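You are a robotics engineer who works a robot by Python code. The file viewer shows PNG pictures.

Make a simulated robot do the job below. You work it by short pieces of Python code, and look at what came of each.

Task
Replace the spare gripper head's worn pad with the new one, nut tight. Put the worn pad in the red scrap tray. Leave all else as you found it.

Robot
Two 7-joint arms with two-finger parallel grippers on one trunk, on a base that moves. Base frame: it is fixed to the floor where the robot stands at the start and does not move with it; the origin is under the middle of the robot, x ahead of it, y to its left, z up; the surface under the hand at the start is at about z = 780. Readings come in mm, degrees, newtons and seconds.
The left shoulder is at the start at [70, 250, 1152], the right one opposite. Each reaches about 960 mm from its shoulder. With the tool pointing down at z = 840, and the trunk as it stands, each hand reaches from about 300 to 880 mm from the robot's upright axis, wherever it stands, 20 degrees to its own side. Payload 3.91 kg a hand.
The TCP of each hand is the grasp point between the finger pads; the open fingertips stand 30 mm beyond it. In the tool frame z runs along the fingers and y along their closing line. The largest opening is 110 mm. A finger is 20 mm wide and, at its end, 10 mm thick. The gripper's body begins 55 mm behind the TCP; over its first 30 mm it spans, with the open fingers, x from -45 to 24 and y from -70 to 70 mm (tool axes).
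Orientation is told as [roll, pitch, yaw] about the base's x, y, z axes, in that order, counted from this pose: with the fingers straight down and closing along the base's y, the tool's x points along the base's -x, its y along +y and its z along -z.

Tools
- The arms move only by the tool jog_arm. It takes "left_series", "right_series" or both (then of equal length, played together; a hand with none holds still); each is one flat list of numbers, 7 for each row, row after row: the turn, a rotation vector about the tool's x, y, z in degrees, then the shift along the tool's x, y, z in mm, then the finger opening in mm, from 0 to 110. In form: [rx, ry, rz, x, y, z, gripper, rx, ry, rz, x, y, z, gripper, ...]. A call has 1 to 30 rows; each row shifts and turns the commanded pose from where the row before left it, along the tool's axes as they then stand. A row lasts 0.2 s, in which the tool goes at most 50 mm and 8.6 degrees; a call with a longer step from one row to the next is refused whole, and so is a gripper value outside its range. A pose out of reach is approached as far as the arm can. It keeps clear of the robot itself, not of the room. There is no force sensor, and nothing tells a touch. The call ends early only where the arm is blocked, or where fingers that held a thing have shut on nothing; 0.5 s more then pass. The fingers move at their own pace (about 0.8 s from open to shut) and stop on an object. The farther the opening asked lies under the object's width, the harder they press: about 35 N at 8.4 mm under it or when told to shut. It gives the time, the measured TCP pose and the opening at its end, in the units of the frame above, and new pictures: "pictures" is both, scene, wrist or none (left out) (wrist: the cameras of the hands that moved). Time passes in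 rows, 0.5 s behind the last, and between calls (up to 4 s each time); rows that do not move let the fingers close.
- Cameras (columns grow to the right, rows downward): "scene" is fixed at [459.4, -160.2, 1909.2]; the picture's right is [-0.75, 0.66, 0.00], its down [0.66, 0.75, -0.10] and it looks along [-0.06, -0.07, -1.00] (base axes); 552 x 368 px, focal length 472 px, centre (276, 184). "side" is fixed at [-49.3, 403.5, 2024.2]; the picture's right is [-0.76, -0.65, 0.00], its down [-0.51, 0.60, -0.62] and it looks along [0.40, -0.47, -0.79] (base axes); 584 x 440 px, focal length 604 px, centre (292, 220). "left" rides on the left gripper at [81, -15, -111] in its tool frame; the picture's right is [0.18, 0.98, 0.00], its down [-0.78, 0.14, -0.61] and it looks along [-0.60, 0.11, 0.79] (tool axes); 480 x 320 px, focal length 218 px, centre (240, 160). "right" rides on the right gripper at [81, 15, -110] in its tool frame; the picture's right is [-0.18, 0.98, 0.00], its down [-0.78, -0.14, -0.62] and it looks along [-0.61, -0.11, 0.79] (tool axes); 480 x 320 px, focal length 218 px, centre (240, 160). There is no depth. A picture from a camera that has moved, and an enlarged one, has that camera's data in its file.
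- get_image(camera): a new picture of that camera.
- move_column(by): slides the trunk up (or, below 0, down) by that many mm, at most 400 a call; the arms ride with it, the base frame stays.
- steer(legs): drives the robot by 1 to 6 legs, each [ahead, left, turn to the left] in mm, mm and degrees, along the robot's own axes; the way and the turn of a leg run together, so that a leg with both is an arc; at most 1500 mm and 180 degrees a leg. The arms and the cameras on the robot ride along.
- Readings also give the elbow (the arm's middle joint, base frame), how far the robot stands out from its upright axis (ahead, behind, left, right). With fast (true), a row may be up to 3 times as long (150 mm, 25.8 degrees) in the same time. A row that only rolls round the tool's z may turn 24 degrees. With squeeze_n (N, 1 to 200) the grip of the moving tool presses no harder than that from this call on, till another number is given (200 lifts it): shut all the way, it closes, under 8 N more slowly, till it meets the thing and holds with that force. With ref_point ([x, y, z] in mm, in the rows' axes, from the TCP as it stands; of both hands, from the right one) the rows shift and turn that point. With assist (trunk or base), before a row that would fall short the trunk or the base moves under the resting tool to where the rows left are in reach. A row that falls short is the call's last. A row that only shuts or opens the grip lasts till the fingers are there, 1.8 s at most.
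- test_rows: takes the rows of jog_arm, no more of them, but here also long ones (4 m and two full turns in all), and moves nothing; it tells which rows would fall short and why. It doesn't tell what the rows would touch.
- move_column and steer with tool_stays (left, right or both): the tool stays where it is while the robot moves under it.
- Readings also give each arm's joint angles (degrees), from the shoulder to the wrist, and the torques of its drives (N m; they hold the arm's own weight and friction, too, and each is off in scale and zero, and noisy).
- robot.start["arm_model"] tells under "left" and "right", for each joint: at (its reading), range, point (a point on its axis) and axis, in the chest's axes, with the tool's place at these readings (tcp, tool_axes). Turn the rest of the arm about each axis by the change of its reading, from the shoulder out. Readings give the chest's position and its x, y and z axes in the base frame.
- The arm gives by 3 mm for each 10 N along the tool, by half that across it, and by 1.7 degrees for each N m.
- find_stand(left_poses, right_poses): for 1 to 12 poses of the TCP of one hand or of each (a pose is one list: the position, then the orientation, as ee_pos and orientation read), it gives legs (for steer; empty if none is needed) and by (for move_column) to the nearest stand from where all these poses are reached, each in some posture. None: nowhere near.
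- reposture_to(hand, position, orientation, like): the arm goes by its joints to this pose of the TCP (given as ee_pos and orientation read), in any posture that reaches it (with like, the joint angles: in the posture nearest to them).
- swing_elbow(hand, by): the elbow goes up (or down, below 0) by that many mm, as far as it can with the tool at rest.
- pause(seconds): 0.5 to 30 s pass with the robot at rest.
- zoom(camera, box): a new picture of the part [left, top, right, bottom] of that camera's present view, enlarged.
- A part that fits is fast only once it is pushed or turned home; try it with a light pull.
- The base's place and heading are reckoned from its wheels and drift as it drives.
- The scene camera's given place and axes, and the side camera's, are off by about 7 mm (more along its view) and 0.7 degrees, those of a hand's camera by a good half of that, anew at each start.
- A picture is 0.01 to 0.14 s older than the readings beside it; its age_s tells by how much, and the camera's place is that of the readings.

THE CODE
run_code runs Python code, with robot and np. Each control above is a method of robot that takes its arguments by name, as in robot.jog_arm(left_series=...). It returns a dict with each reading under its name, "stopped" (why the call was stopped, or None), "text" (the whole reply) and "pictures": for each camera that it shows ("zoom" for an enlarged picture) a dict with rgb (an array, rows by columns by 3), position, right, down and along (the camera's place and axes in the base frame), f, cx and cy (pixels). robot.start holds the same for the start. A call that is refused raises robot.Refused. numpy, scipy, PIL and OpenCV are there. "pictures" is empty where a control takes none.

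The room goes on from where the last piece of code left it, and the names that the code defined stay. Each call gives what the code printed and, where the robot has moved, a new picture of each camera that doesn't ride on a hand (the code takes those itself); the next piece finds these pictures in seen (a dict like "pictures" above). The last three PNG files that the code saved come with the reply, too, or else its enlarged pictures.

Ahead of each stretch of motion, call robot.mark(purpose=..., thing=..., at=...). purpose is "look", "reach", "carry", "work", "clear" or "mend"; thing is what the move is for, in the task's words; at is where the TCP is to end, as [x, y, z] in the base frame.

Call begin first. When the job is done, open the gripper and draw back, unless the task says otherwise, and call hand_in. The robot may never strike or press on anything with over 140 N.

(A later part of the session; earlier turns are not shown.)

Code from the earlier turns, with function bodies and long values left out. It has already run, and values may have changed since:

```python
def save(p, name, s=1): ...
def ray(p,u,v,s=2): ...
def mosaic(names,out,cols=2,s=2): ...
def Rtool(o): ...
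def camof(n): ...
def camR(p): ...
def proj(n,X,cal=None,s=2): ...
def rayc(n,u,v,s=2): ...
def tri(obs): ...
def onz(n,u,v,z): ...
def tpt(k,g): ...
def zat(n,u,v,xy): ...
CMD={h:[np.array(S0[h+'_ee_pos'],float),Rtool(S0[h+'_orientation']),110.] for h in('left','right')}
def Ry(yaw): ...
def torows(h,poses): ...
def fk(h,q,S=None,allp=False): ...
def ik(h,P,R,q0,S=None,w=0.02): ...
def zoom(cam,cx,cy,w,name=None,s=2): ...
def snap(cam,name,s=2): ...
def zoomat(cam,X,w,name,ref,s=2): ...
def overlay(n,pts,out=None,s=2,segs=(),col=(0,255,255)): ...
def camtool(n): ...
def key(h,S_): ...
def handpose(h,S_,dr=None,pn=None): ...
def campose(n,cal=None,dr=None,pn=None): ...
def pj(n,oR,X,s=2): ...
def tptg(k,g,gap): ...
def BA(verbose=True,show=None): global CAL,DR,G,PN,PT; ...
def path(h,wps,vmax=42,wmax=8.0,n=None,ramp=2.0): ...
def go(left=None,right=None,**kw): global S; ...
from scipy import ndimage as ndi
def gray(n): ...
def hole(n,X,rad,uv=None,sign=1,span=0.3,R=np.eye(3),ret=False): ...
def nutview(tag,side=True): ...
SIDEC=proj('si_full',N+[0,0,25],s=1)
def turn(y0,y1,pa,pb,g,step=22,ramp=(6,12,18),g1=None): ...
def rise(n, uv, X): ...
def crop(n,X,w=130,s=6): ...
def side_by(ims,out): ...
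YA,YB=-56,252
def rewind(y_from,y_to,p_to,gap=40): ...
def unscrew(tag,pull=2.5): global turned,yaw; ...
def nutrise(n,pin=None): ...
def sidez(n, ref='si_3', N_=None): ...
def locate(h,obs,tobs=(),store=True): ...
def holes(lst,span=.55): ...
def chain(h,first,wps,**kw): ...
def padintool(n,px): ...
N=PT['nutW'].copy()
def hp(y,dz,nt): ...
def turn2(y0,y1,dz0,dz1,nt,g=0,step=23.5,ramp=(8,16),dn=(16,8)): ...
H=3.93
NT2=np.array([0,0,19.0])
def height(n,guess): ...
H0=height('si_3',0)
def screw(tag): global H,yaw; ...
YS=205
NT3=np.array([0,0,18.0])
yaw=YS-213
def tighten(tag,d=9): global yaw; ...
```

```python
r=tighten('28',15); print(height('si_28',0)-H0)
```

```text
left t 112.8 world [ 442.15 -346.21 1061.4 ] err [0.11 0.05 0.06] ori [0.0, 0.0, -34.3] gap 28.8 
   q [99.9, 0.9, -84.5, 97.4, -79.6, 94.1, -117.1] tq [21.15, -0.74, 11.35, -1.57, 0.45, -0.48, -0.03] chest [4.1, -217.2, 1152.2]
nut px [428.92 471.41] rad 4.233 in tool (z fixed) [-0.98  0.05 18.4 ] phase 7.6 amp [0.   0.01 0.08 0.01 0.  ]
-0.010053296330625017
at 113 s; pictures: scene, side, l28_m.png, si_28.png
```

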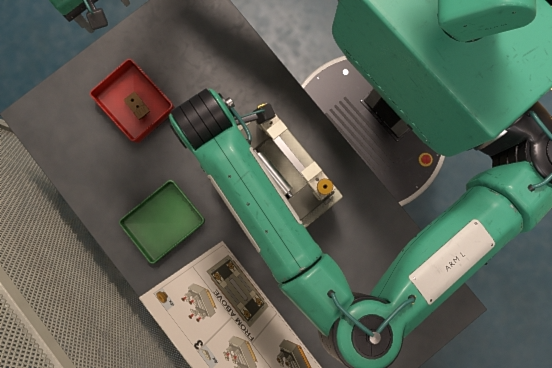

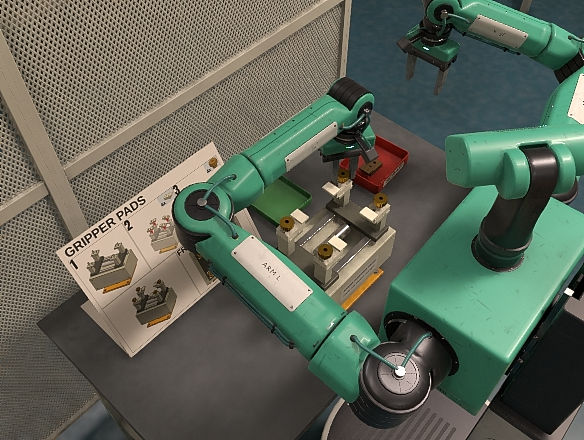

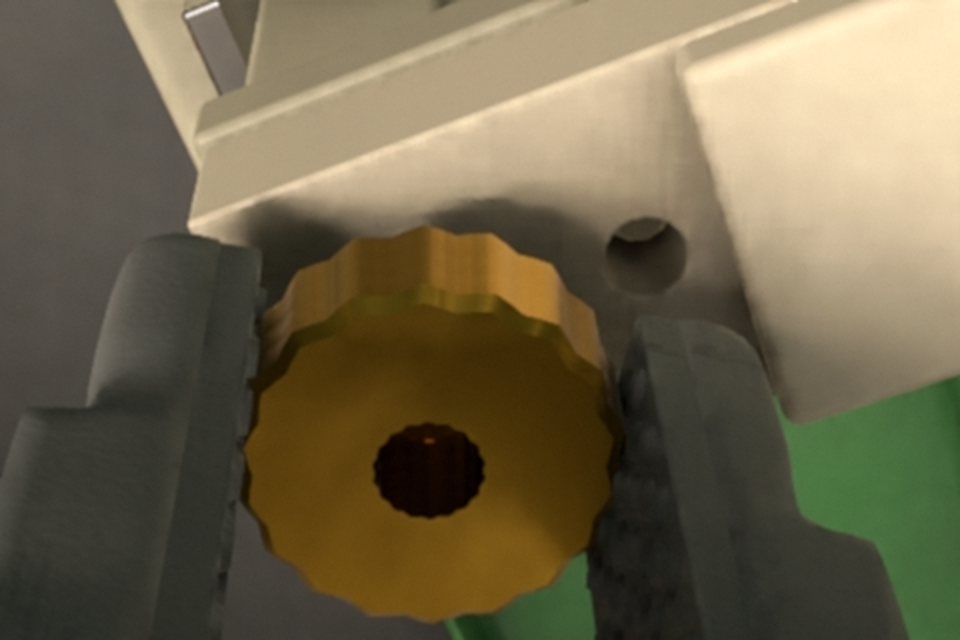

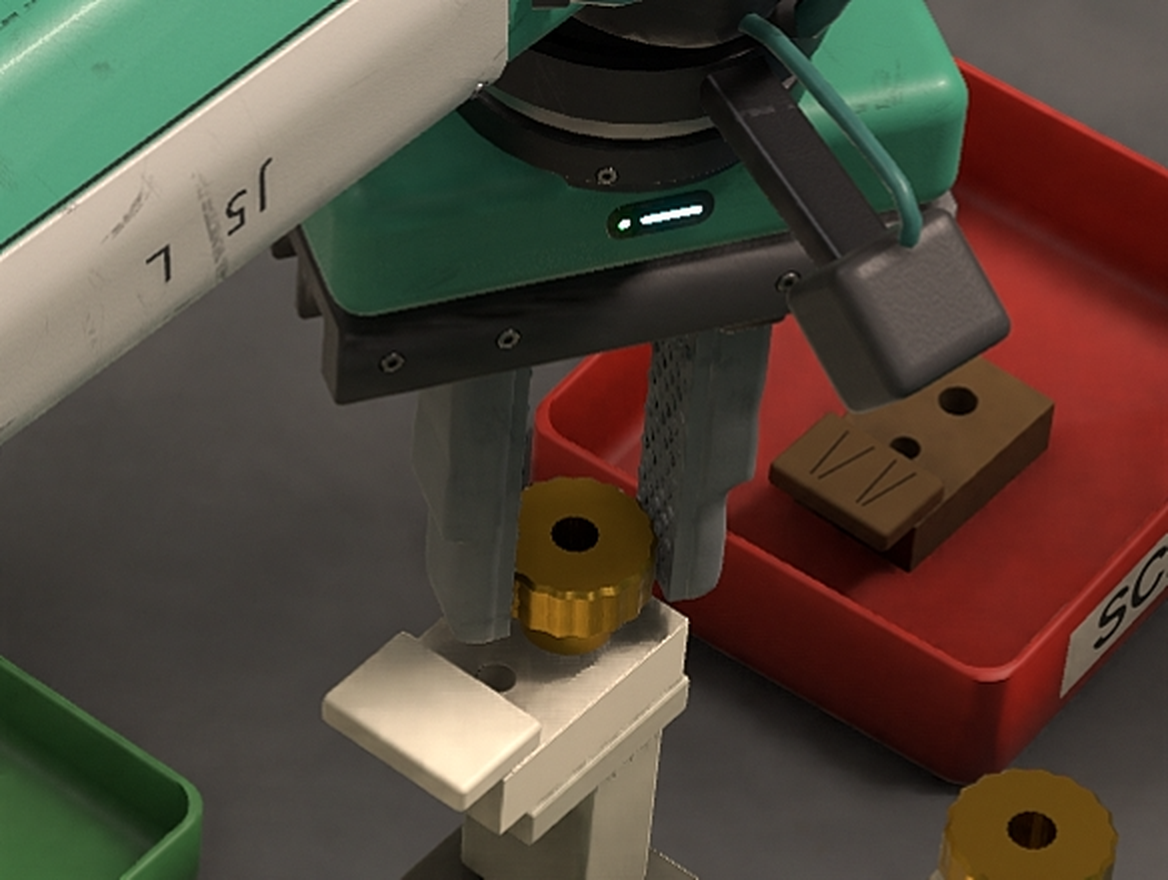

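```python
def sidez2(n,g0):
    g=ndi.gaussian_filter(np.sqrt(gray(n)),0.6); oR=campose(n); th=np.radians(np.linspace(40-80,40+80,80)); D=np.c_[np.cos(th),np.sin(th),0*th]
    zs=np.arange(g0-.6,g0+.6,.01); f=lambda dz,r:ndi.map_coordinates(g,(pj(n,oR,N+[0,0,dz]+D*r,1)-.5).T[::-1],order=3).mean()
    return round(float(zs[np.argmax([f(z,4.55)-f(z,3.95) for z in zs])]),2)
print([(n,sidez2(n,g)) for n,g in[('si_3',0),('si_7',2.1),('si_8',3.2),('si_9',4.3),('si_21',5),('si_22',3.9),('si_23',2.86),('si_24',1.8),('si_25',.7),('si_27',0),('si_28',0)]])
r=tighten('29',15); print(height('si_29',0)-H0)
```

```text
[('si_3', 0.01), ('si_7', 2.11), ('si_8', 3.22), ('si_9', 4.28), ('si_21', 4.98), ('si_22', 3.92), ('si_23', 2.84), ('si_24', 1.75), ('si_25', 0.73), ('si_27', -0.03), ('si_28', 0.01)]
left t 113.8 world [ 442.25 -346.31 1061.8 ] err [ 0.21 -0.05  0.46] ori [0.0, 0.4, -49.5] gap 28.9 
   q [99.7, 0.7, -84.3, 97.0, -79.5, 94.8, -132.4] tq [20.79, -1.27, 10.03, -2.53, 0.21, -0.51, 0.06] chest [3.9, -216.4, 1151.0]
nut px [429.37 468.57] rad 4.24 in tool (z fixed) [-0.71  0.03 18.4 ] phase -7.0 amp [0.   0.01 0.07 0.01 0.  ]
-0.009685667918347463
at 114 s; pictures: scene, side, l29_m.png, si_29.png
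```

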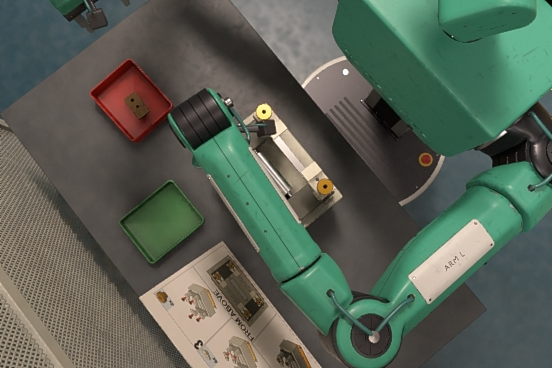

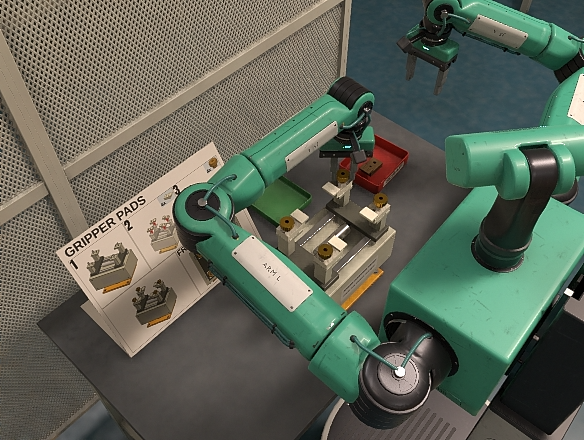

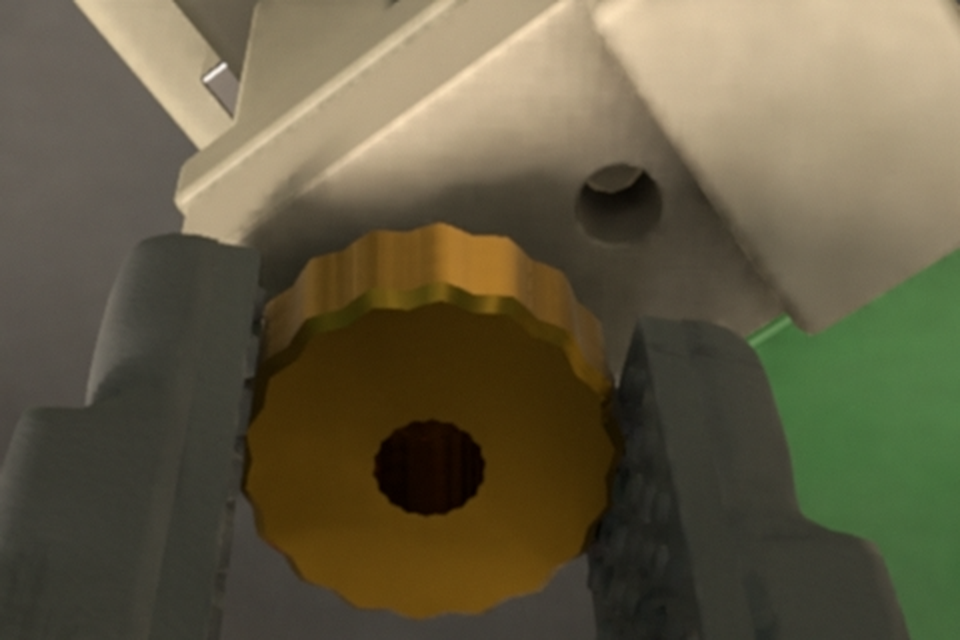

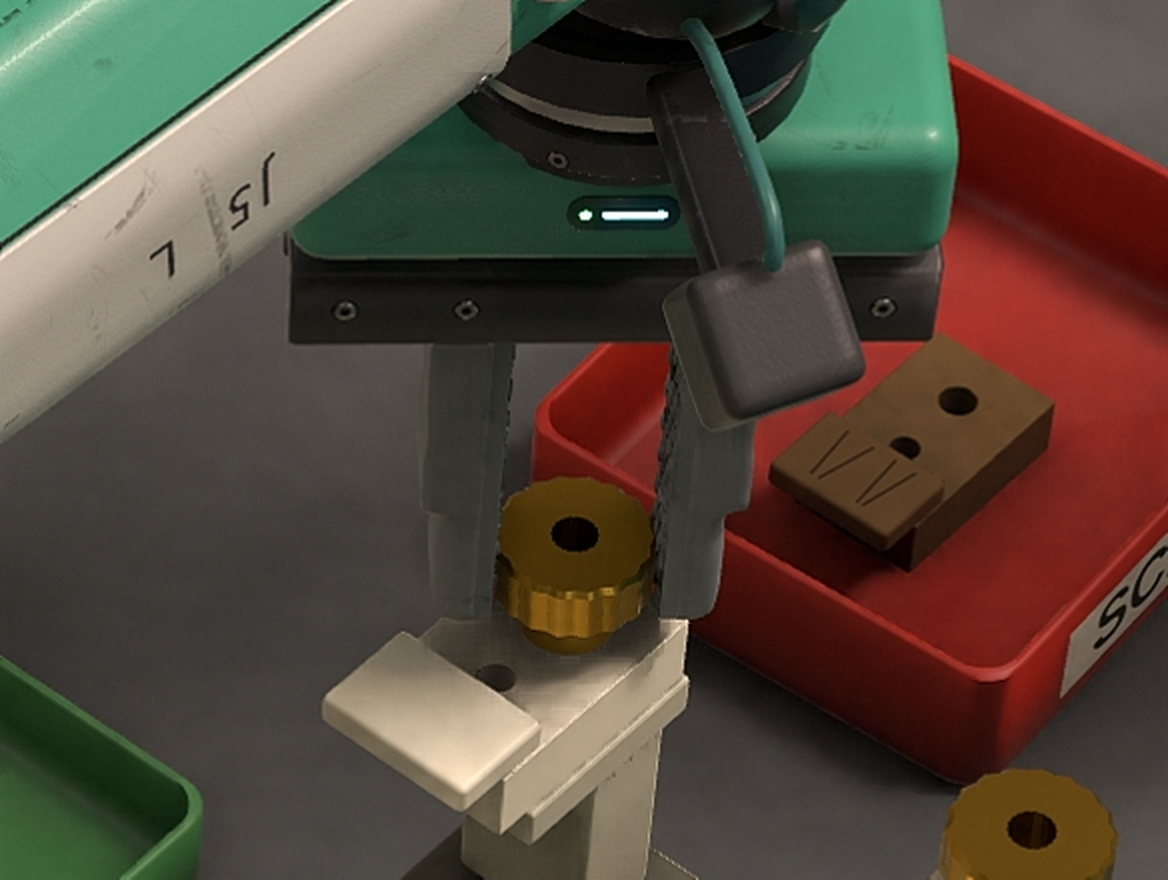

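```python
END=np.array([480,-130,1170.])
robot.mark(purpose='clear',thing='nut',at=list(END))
p,R,_=CMD['left']
ps=chain('left',[(p,R,50),(p+[0,0,12],R,54)],[(p+[0,3,50],R,64),([458,-260,1155],R,80),(END,R,90)])
t=robot.test_rows(left_series=torows('left',ps))['text']; print(t); assert 'every row' in t
r=go(left=ps)
zoom('side',*SIDEC,97,'si_30'); zoom('scene',228,154,92,'sc_30'); zoom('scene',225,165,300,'sc_31')
print('nut height vs original',height('si_30',0)-H0)
for k in('nutW','nutB','nutC','nutD'): print(k,hole('sc_31',PT[k],4.25)-proj('sc_31',PT[k]))
```

```text
every row is in reach
left t 117.2 world [ 477.26 -129.48 1169.2 ] err [-2.74  0.52 -0.8 ] ori [0.0, 0.3, -50.2] gap 88.9 
   q [107.6, 30.2, -78.2, 108.1, -68.5, 104.3, -147.9] tq [19.3, -1.48, 7.71, -4.06, -0.18, -0.05, 0.27] chest [3.0, -216.0, 1151.4]
nut height vs original -0.01868902073533718
nutW [ 0.37 -0.07]
nutB [ 0.21 -0.27]
nutC [-3.11 -2.05]
nutD [-0.05 -0.04]
at 117 s; pictures: scene, side, si_30.png, sc_30.png, sc_31.png
```

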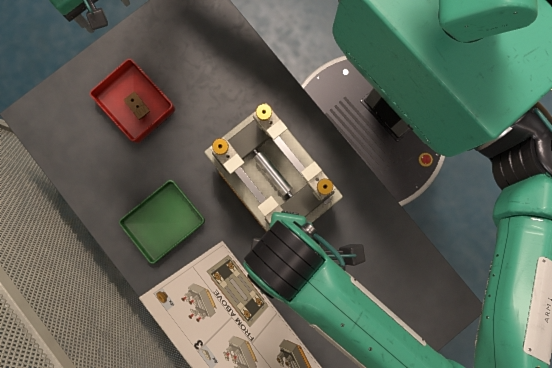

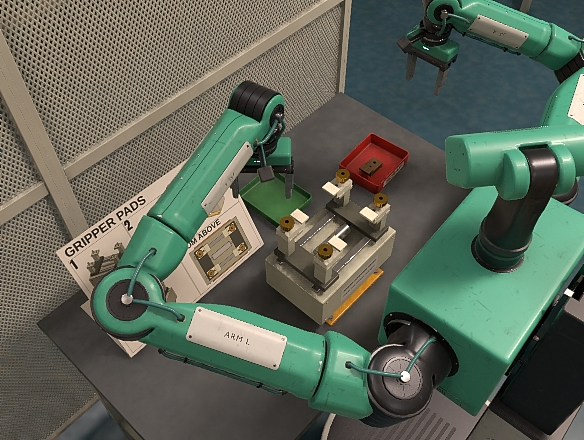

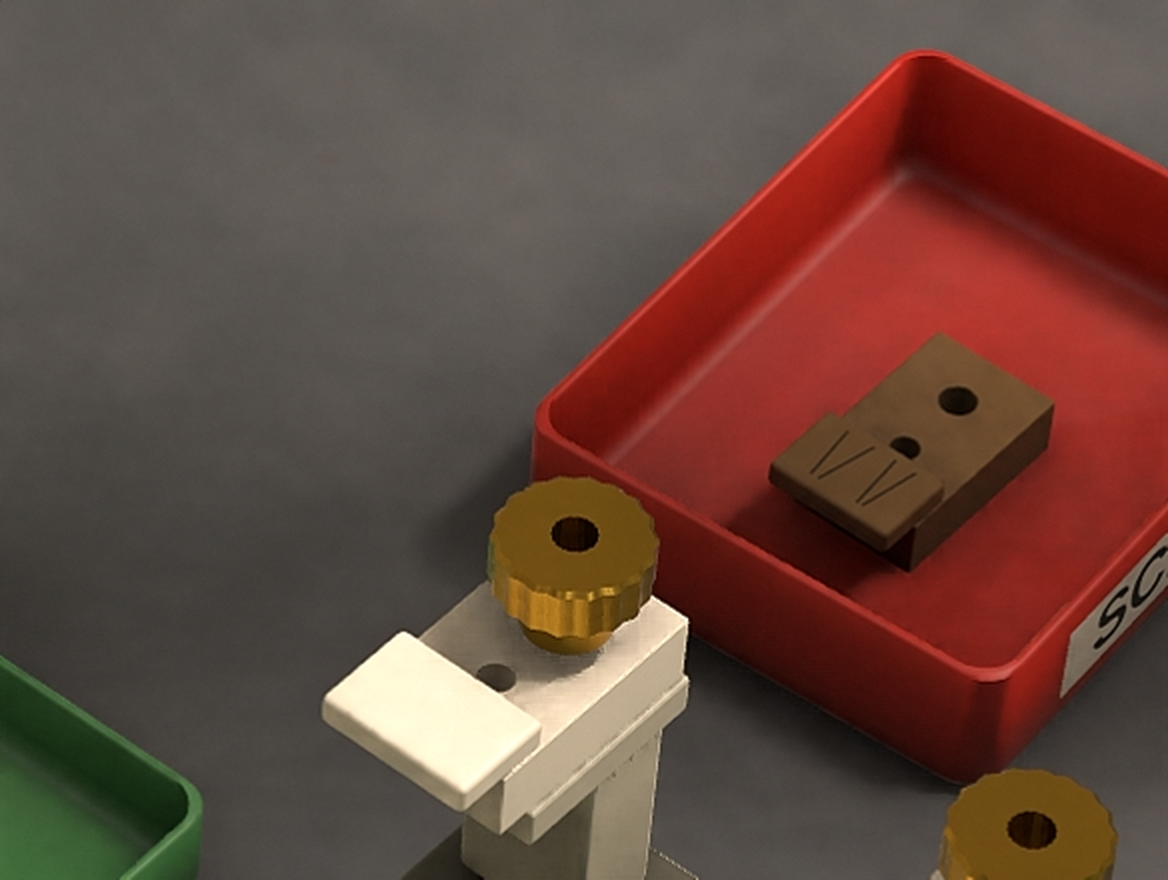

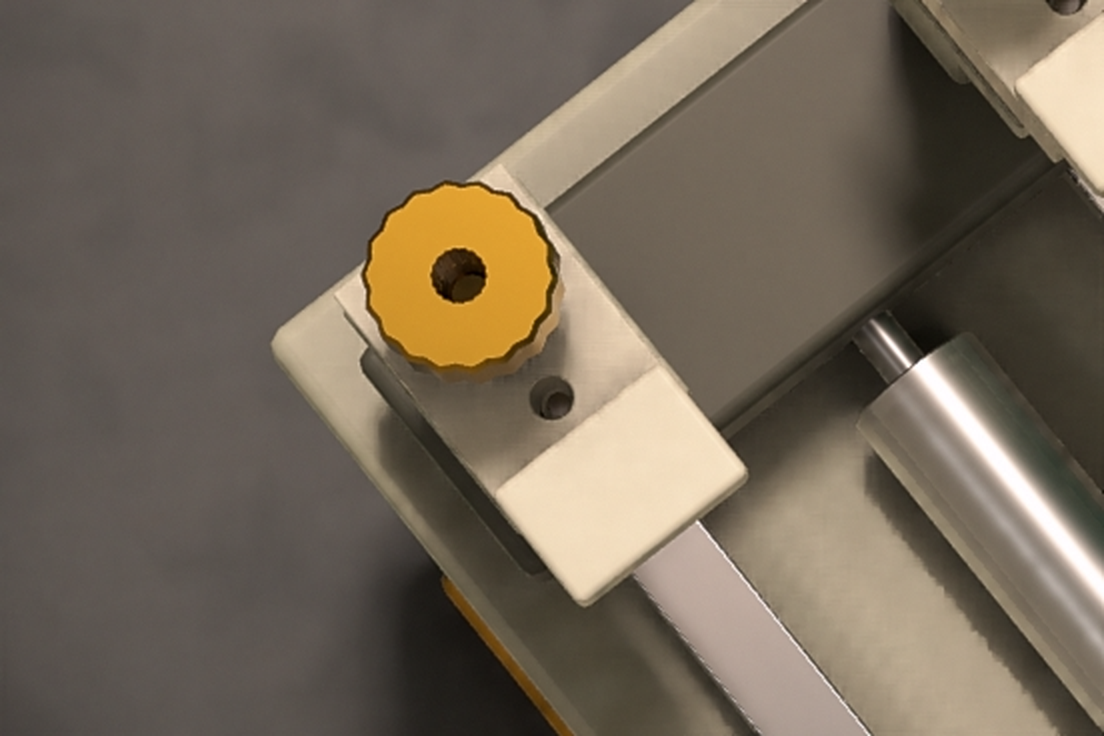

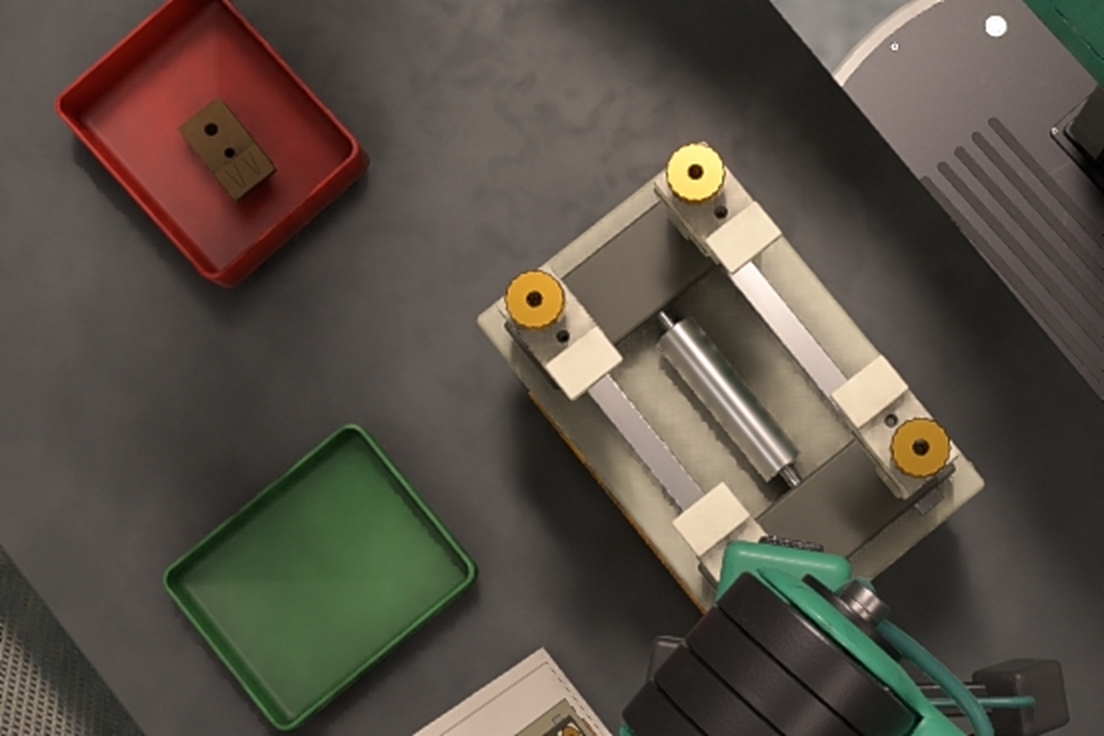

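Request:
hand_in()

```text
Handed in.
```

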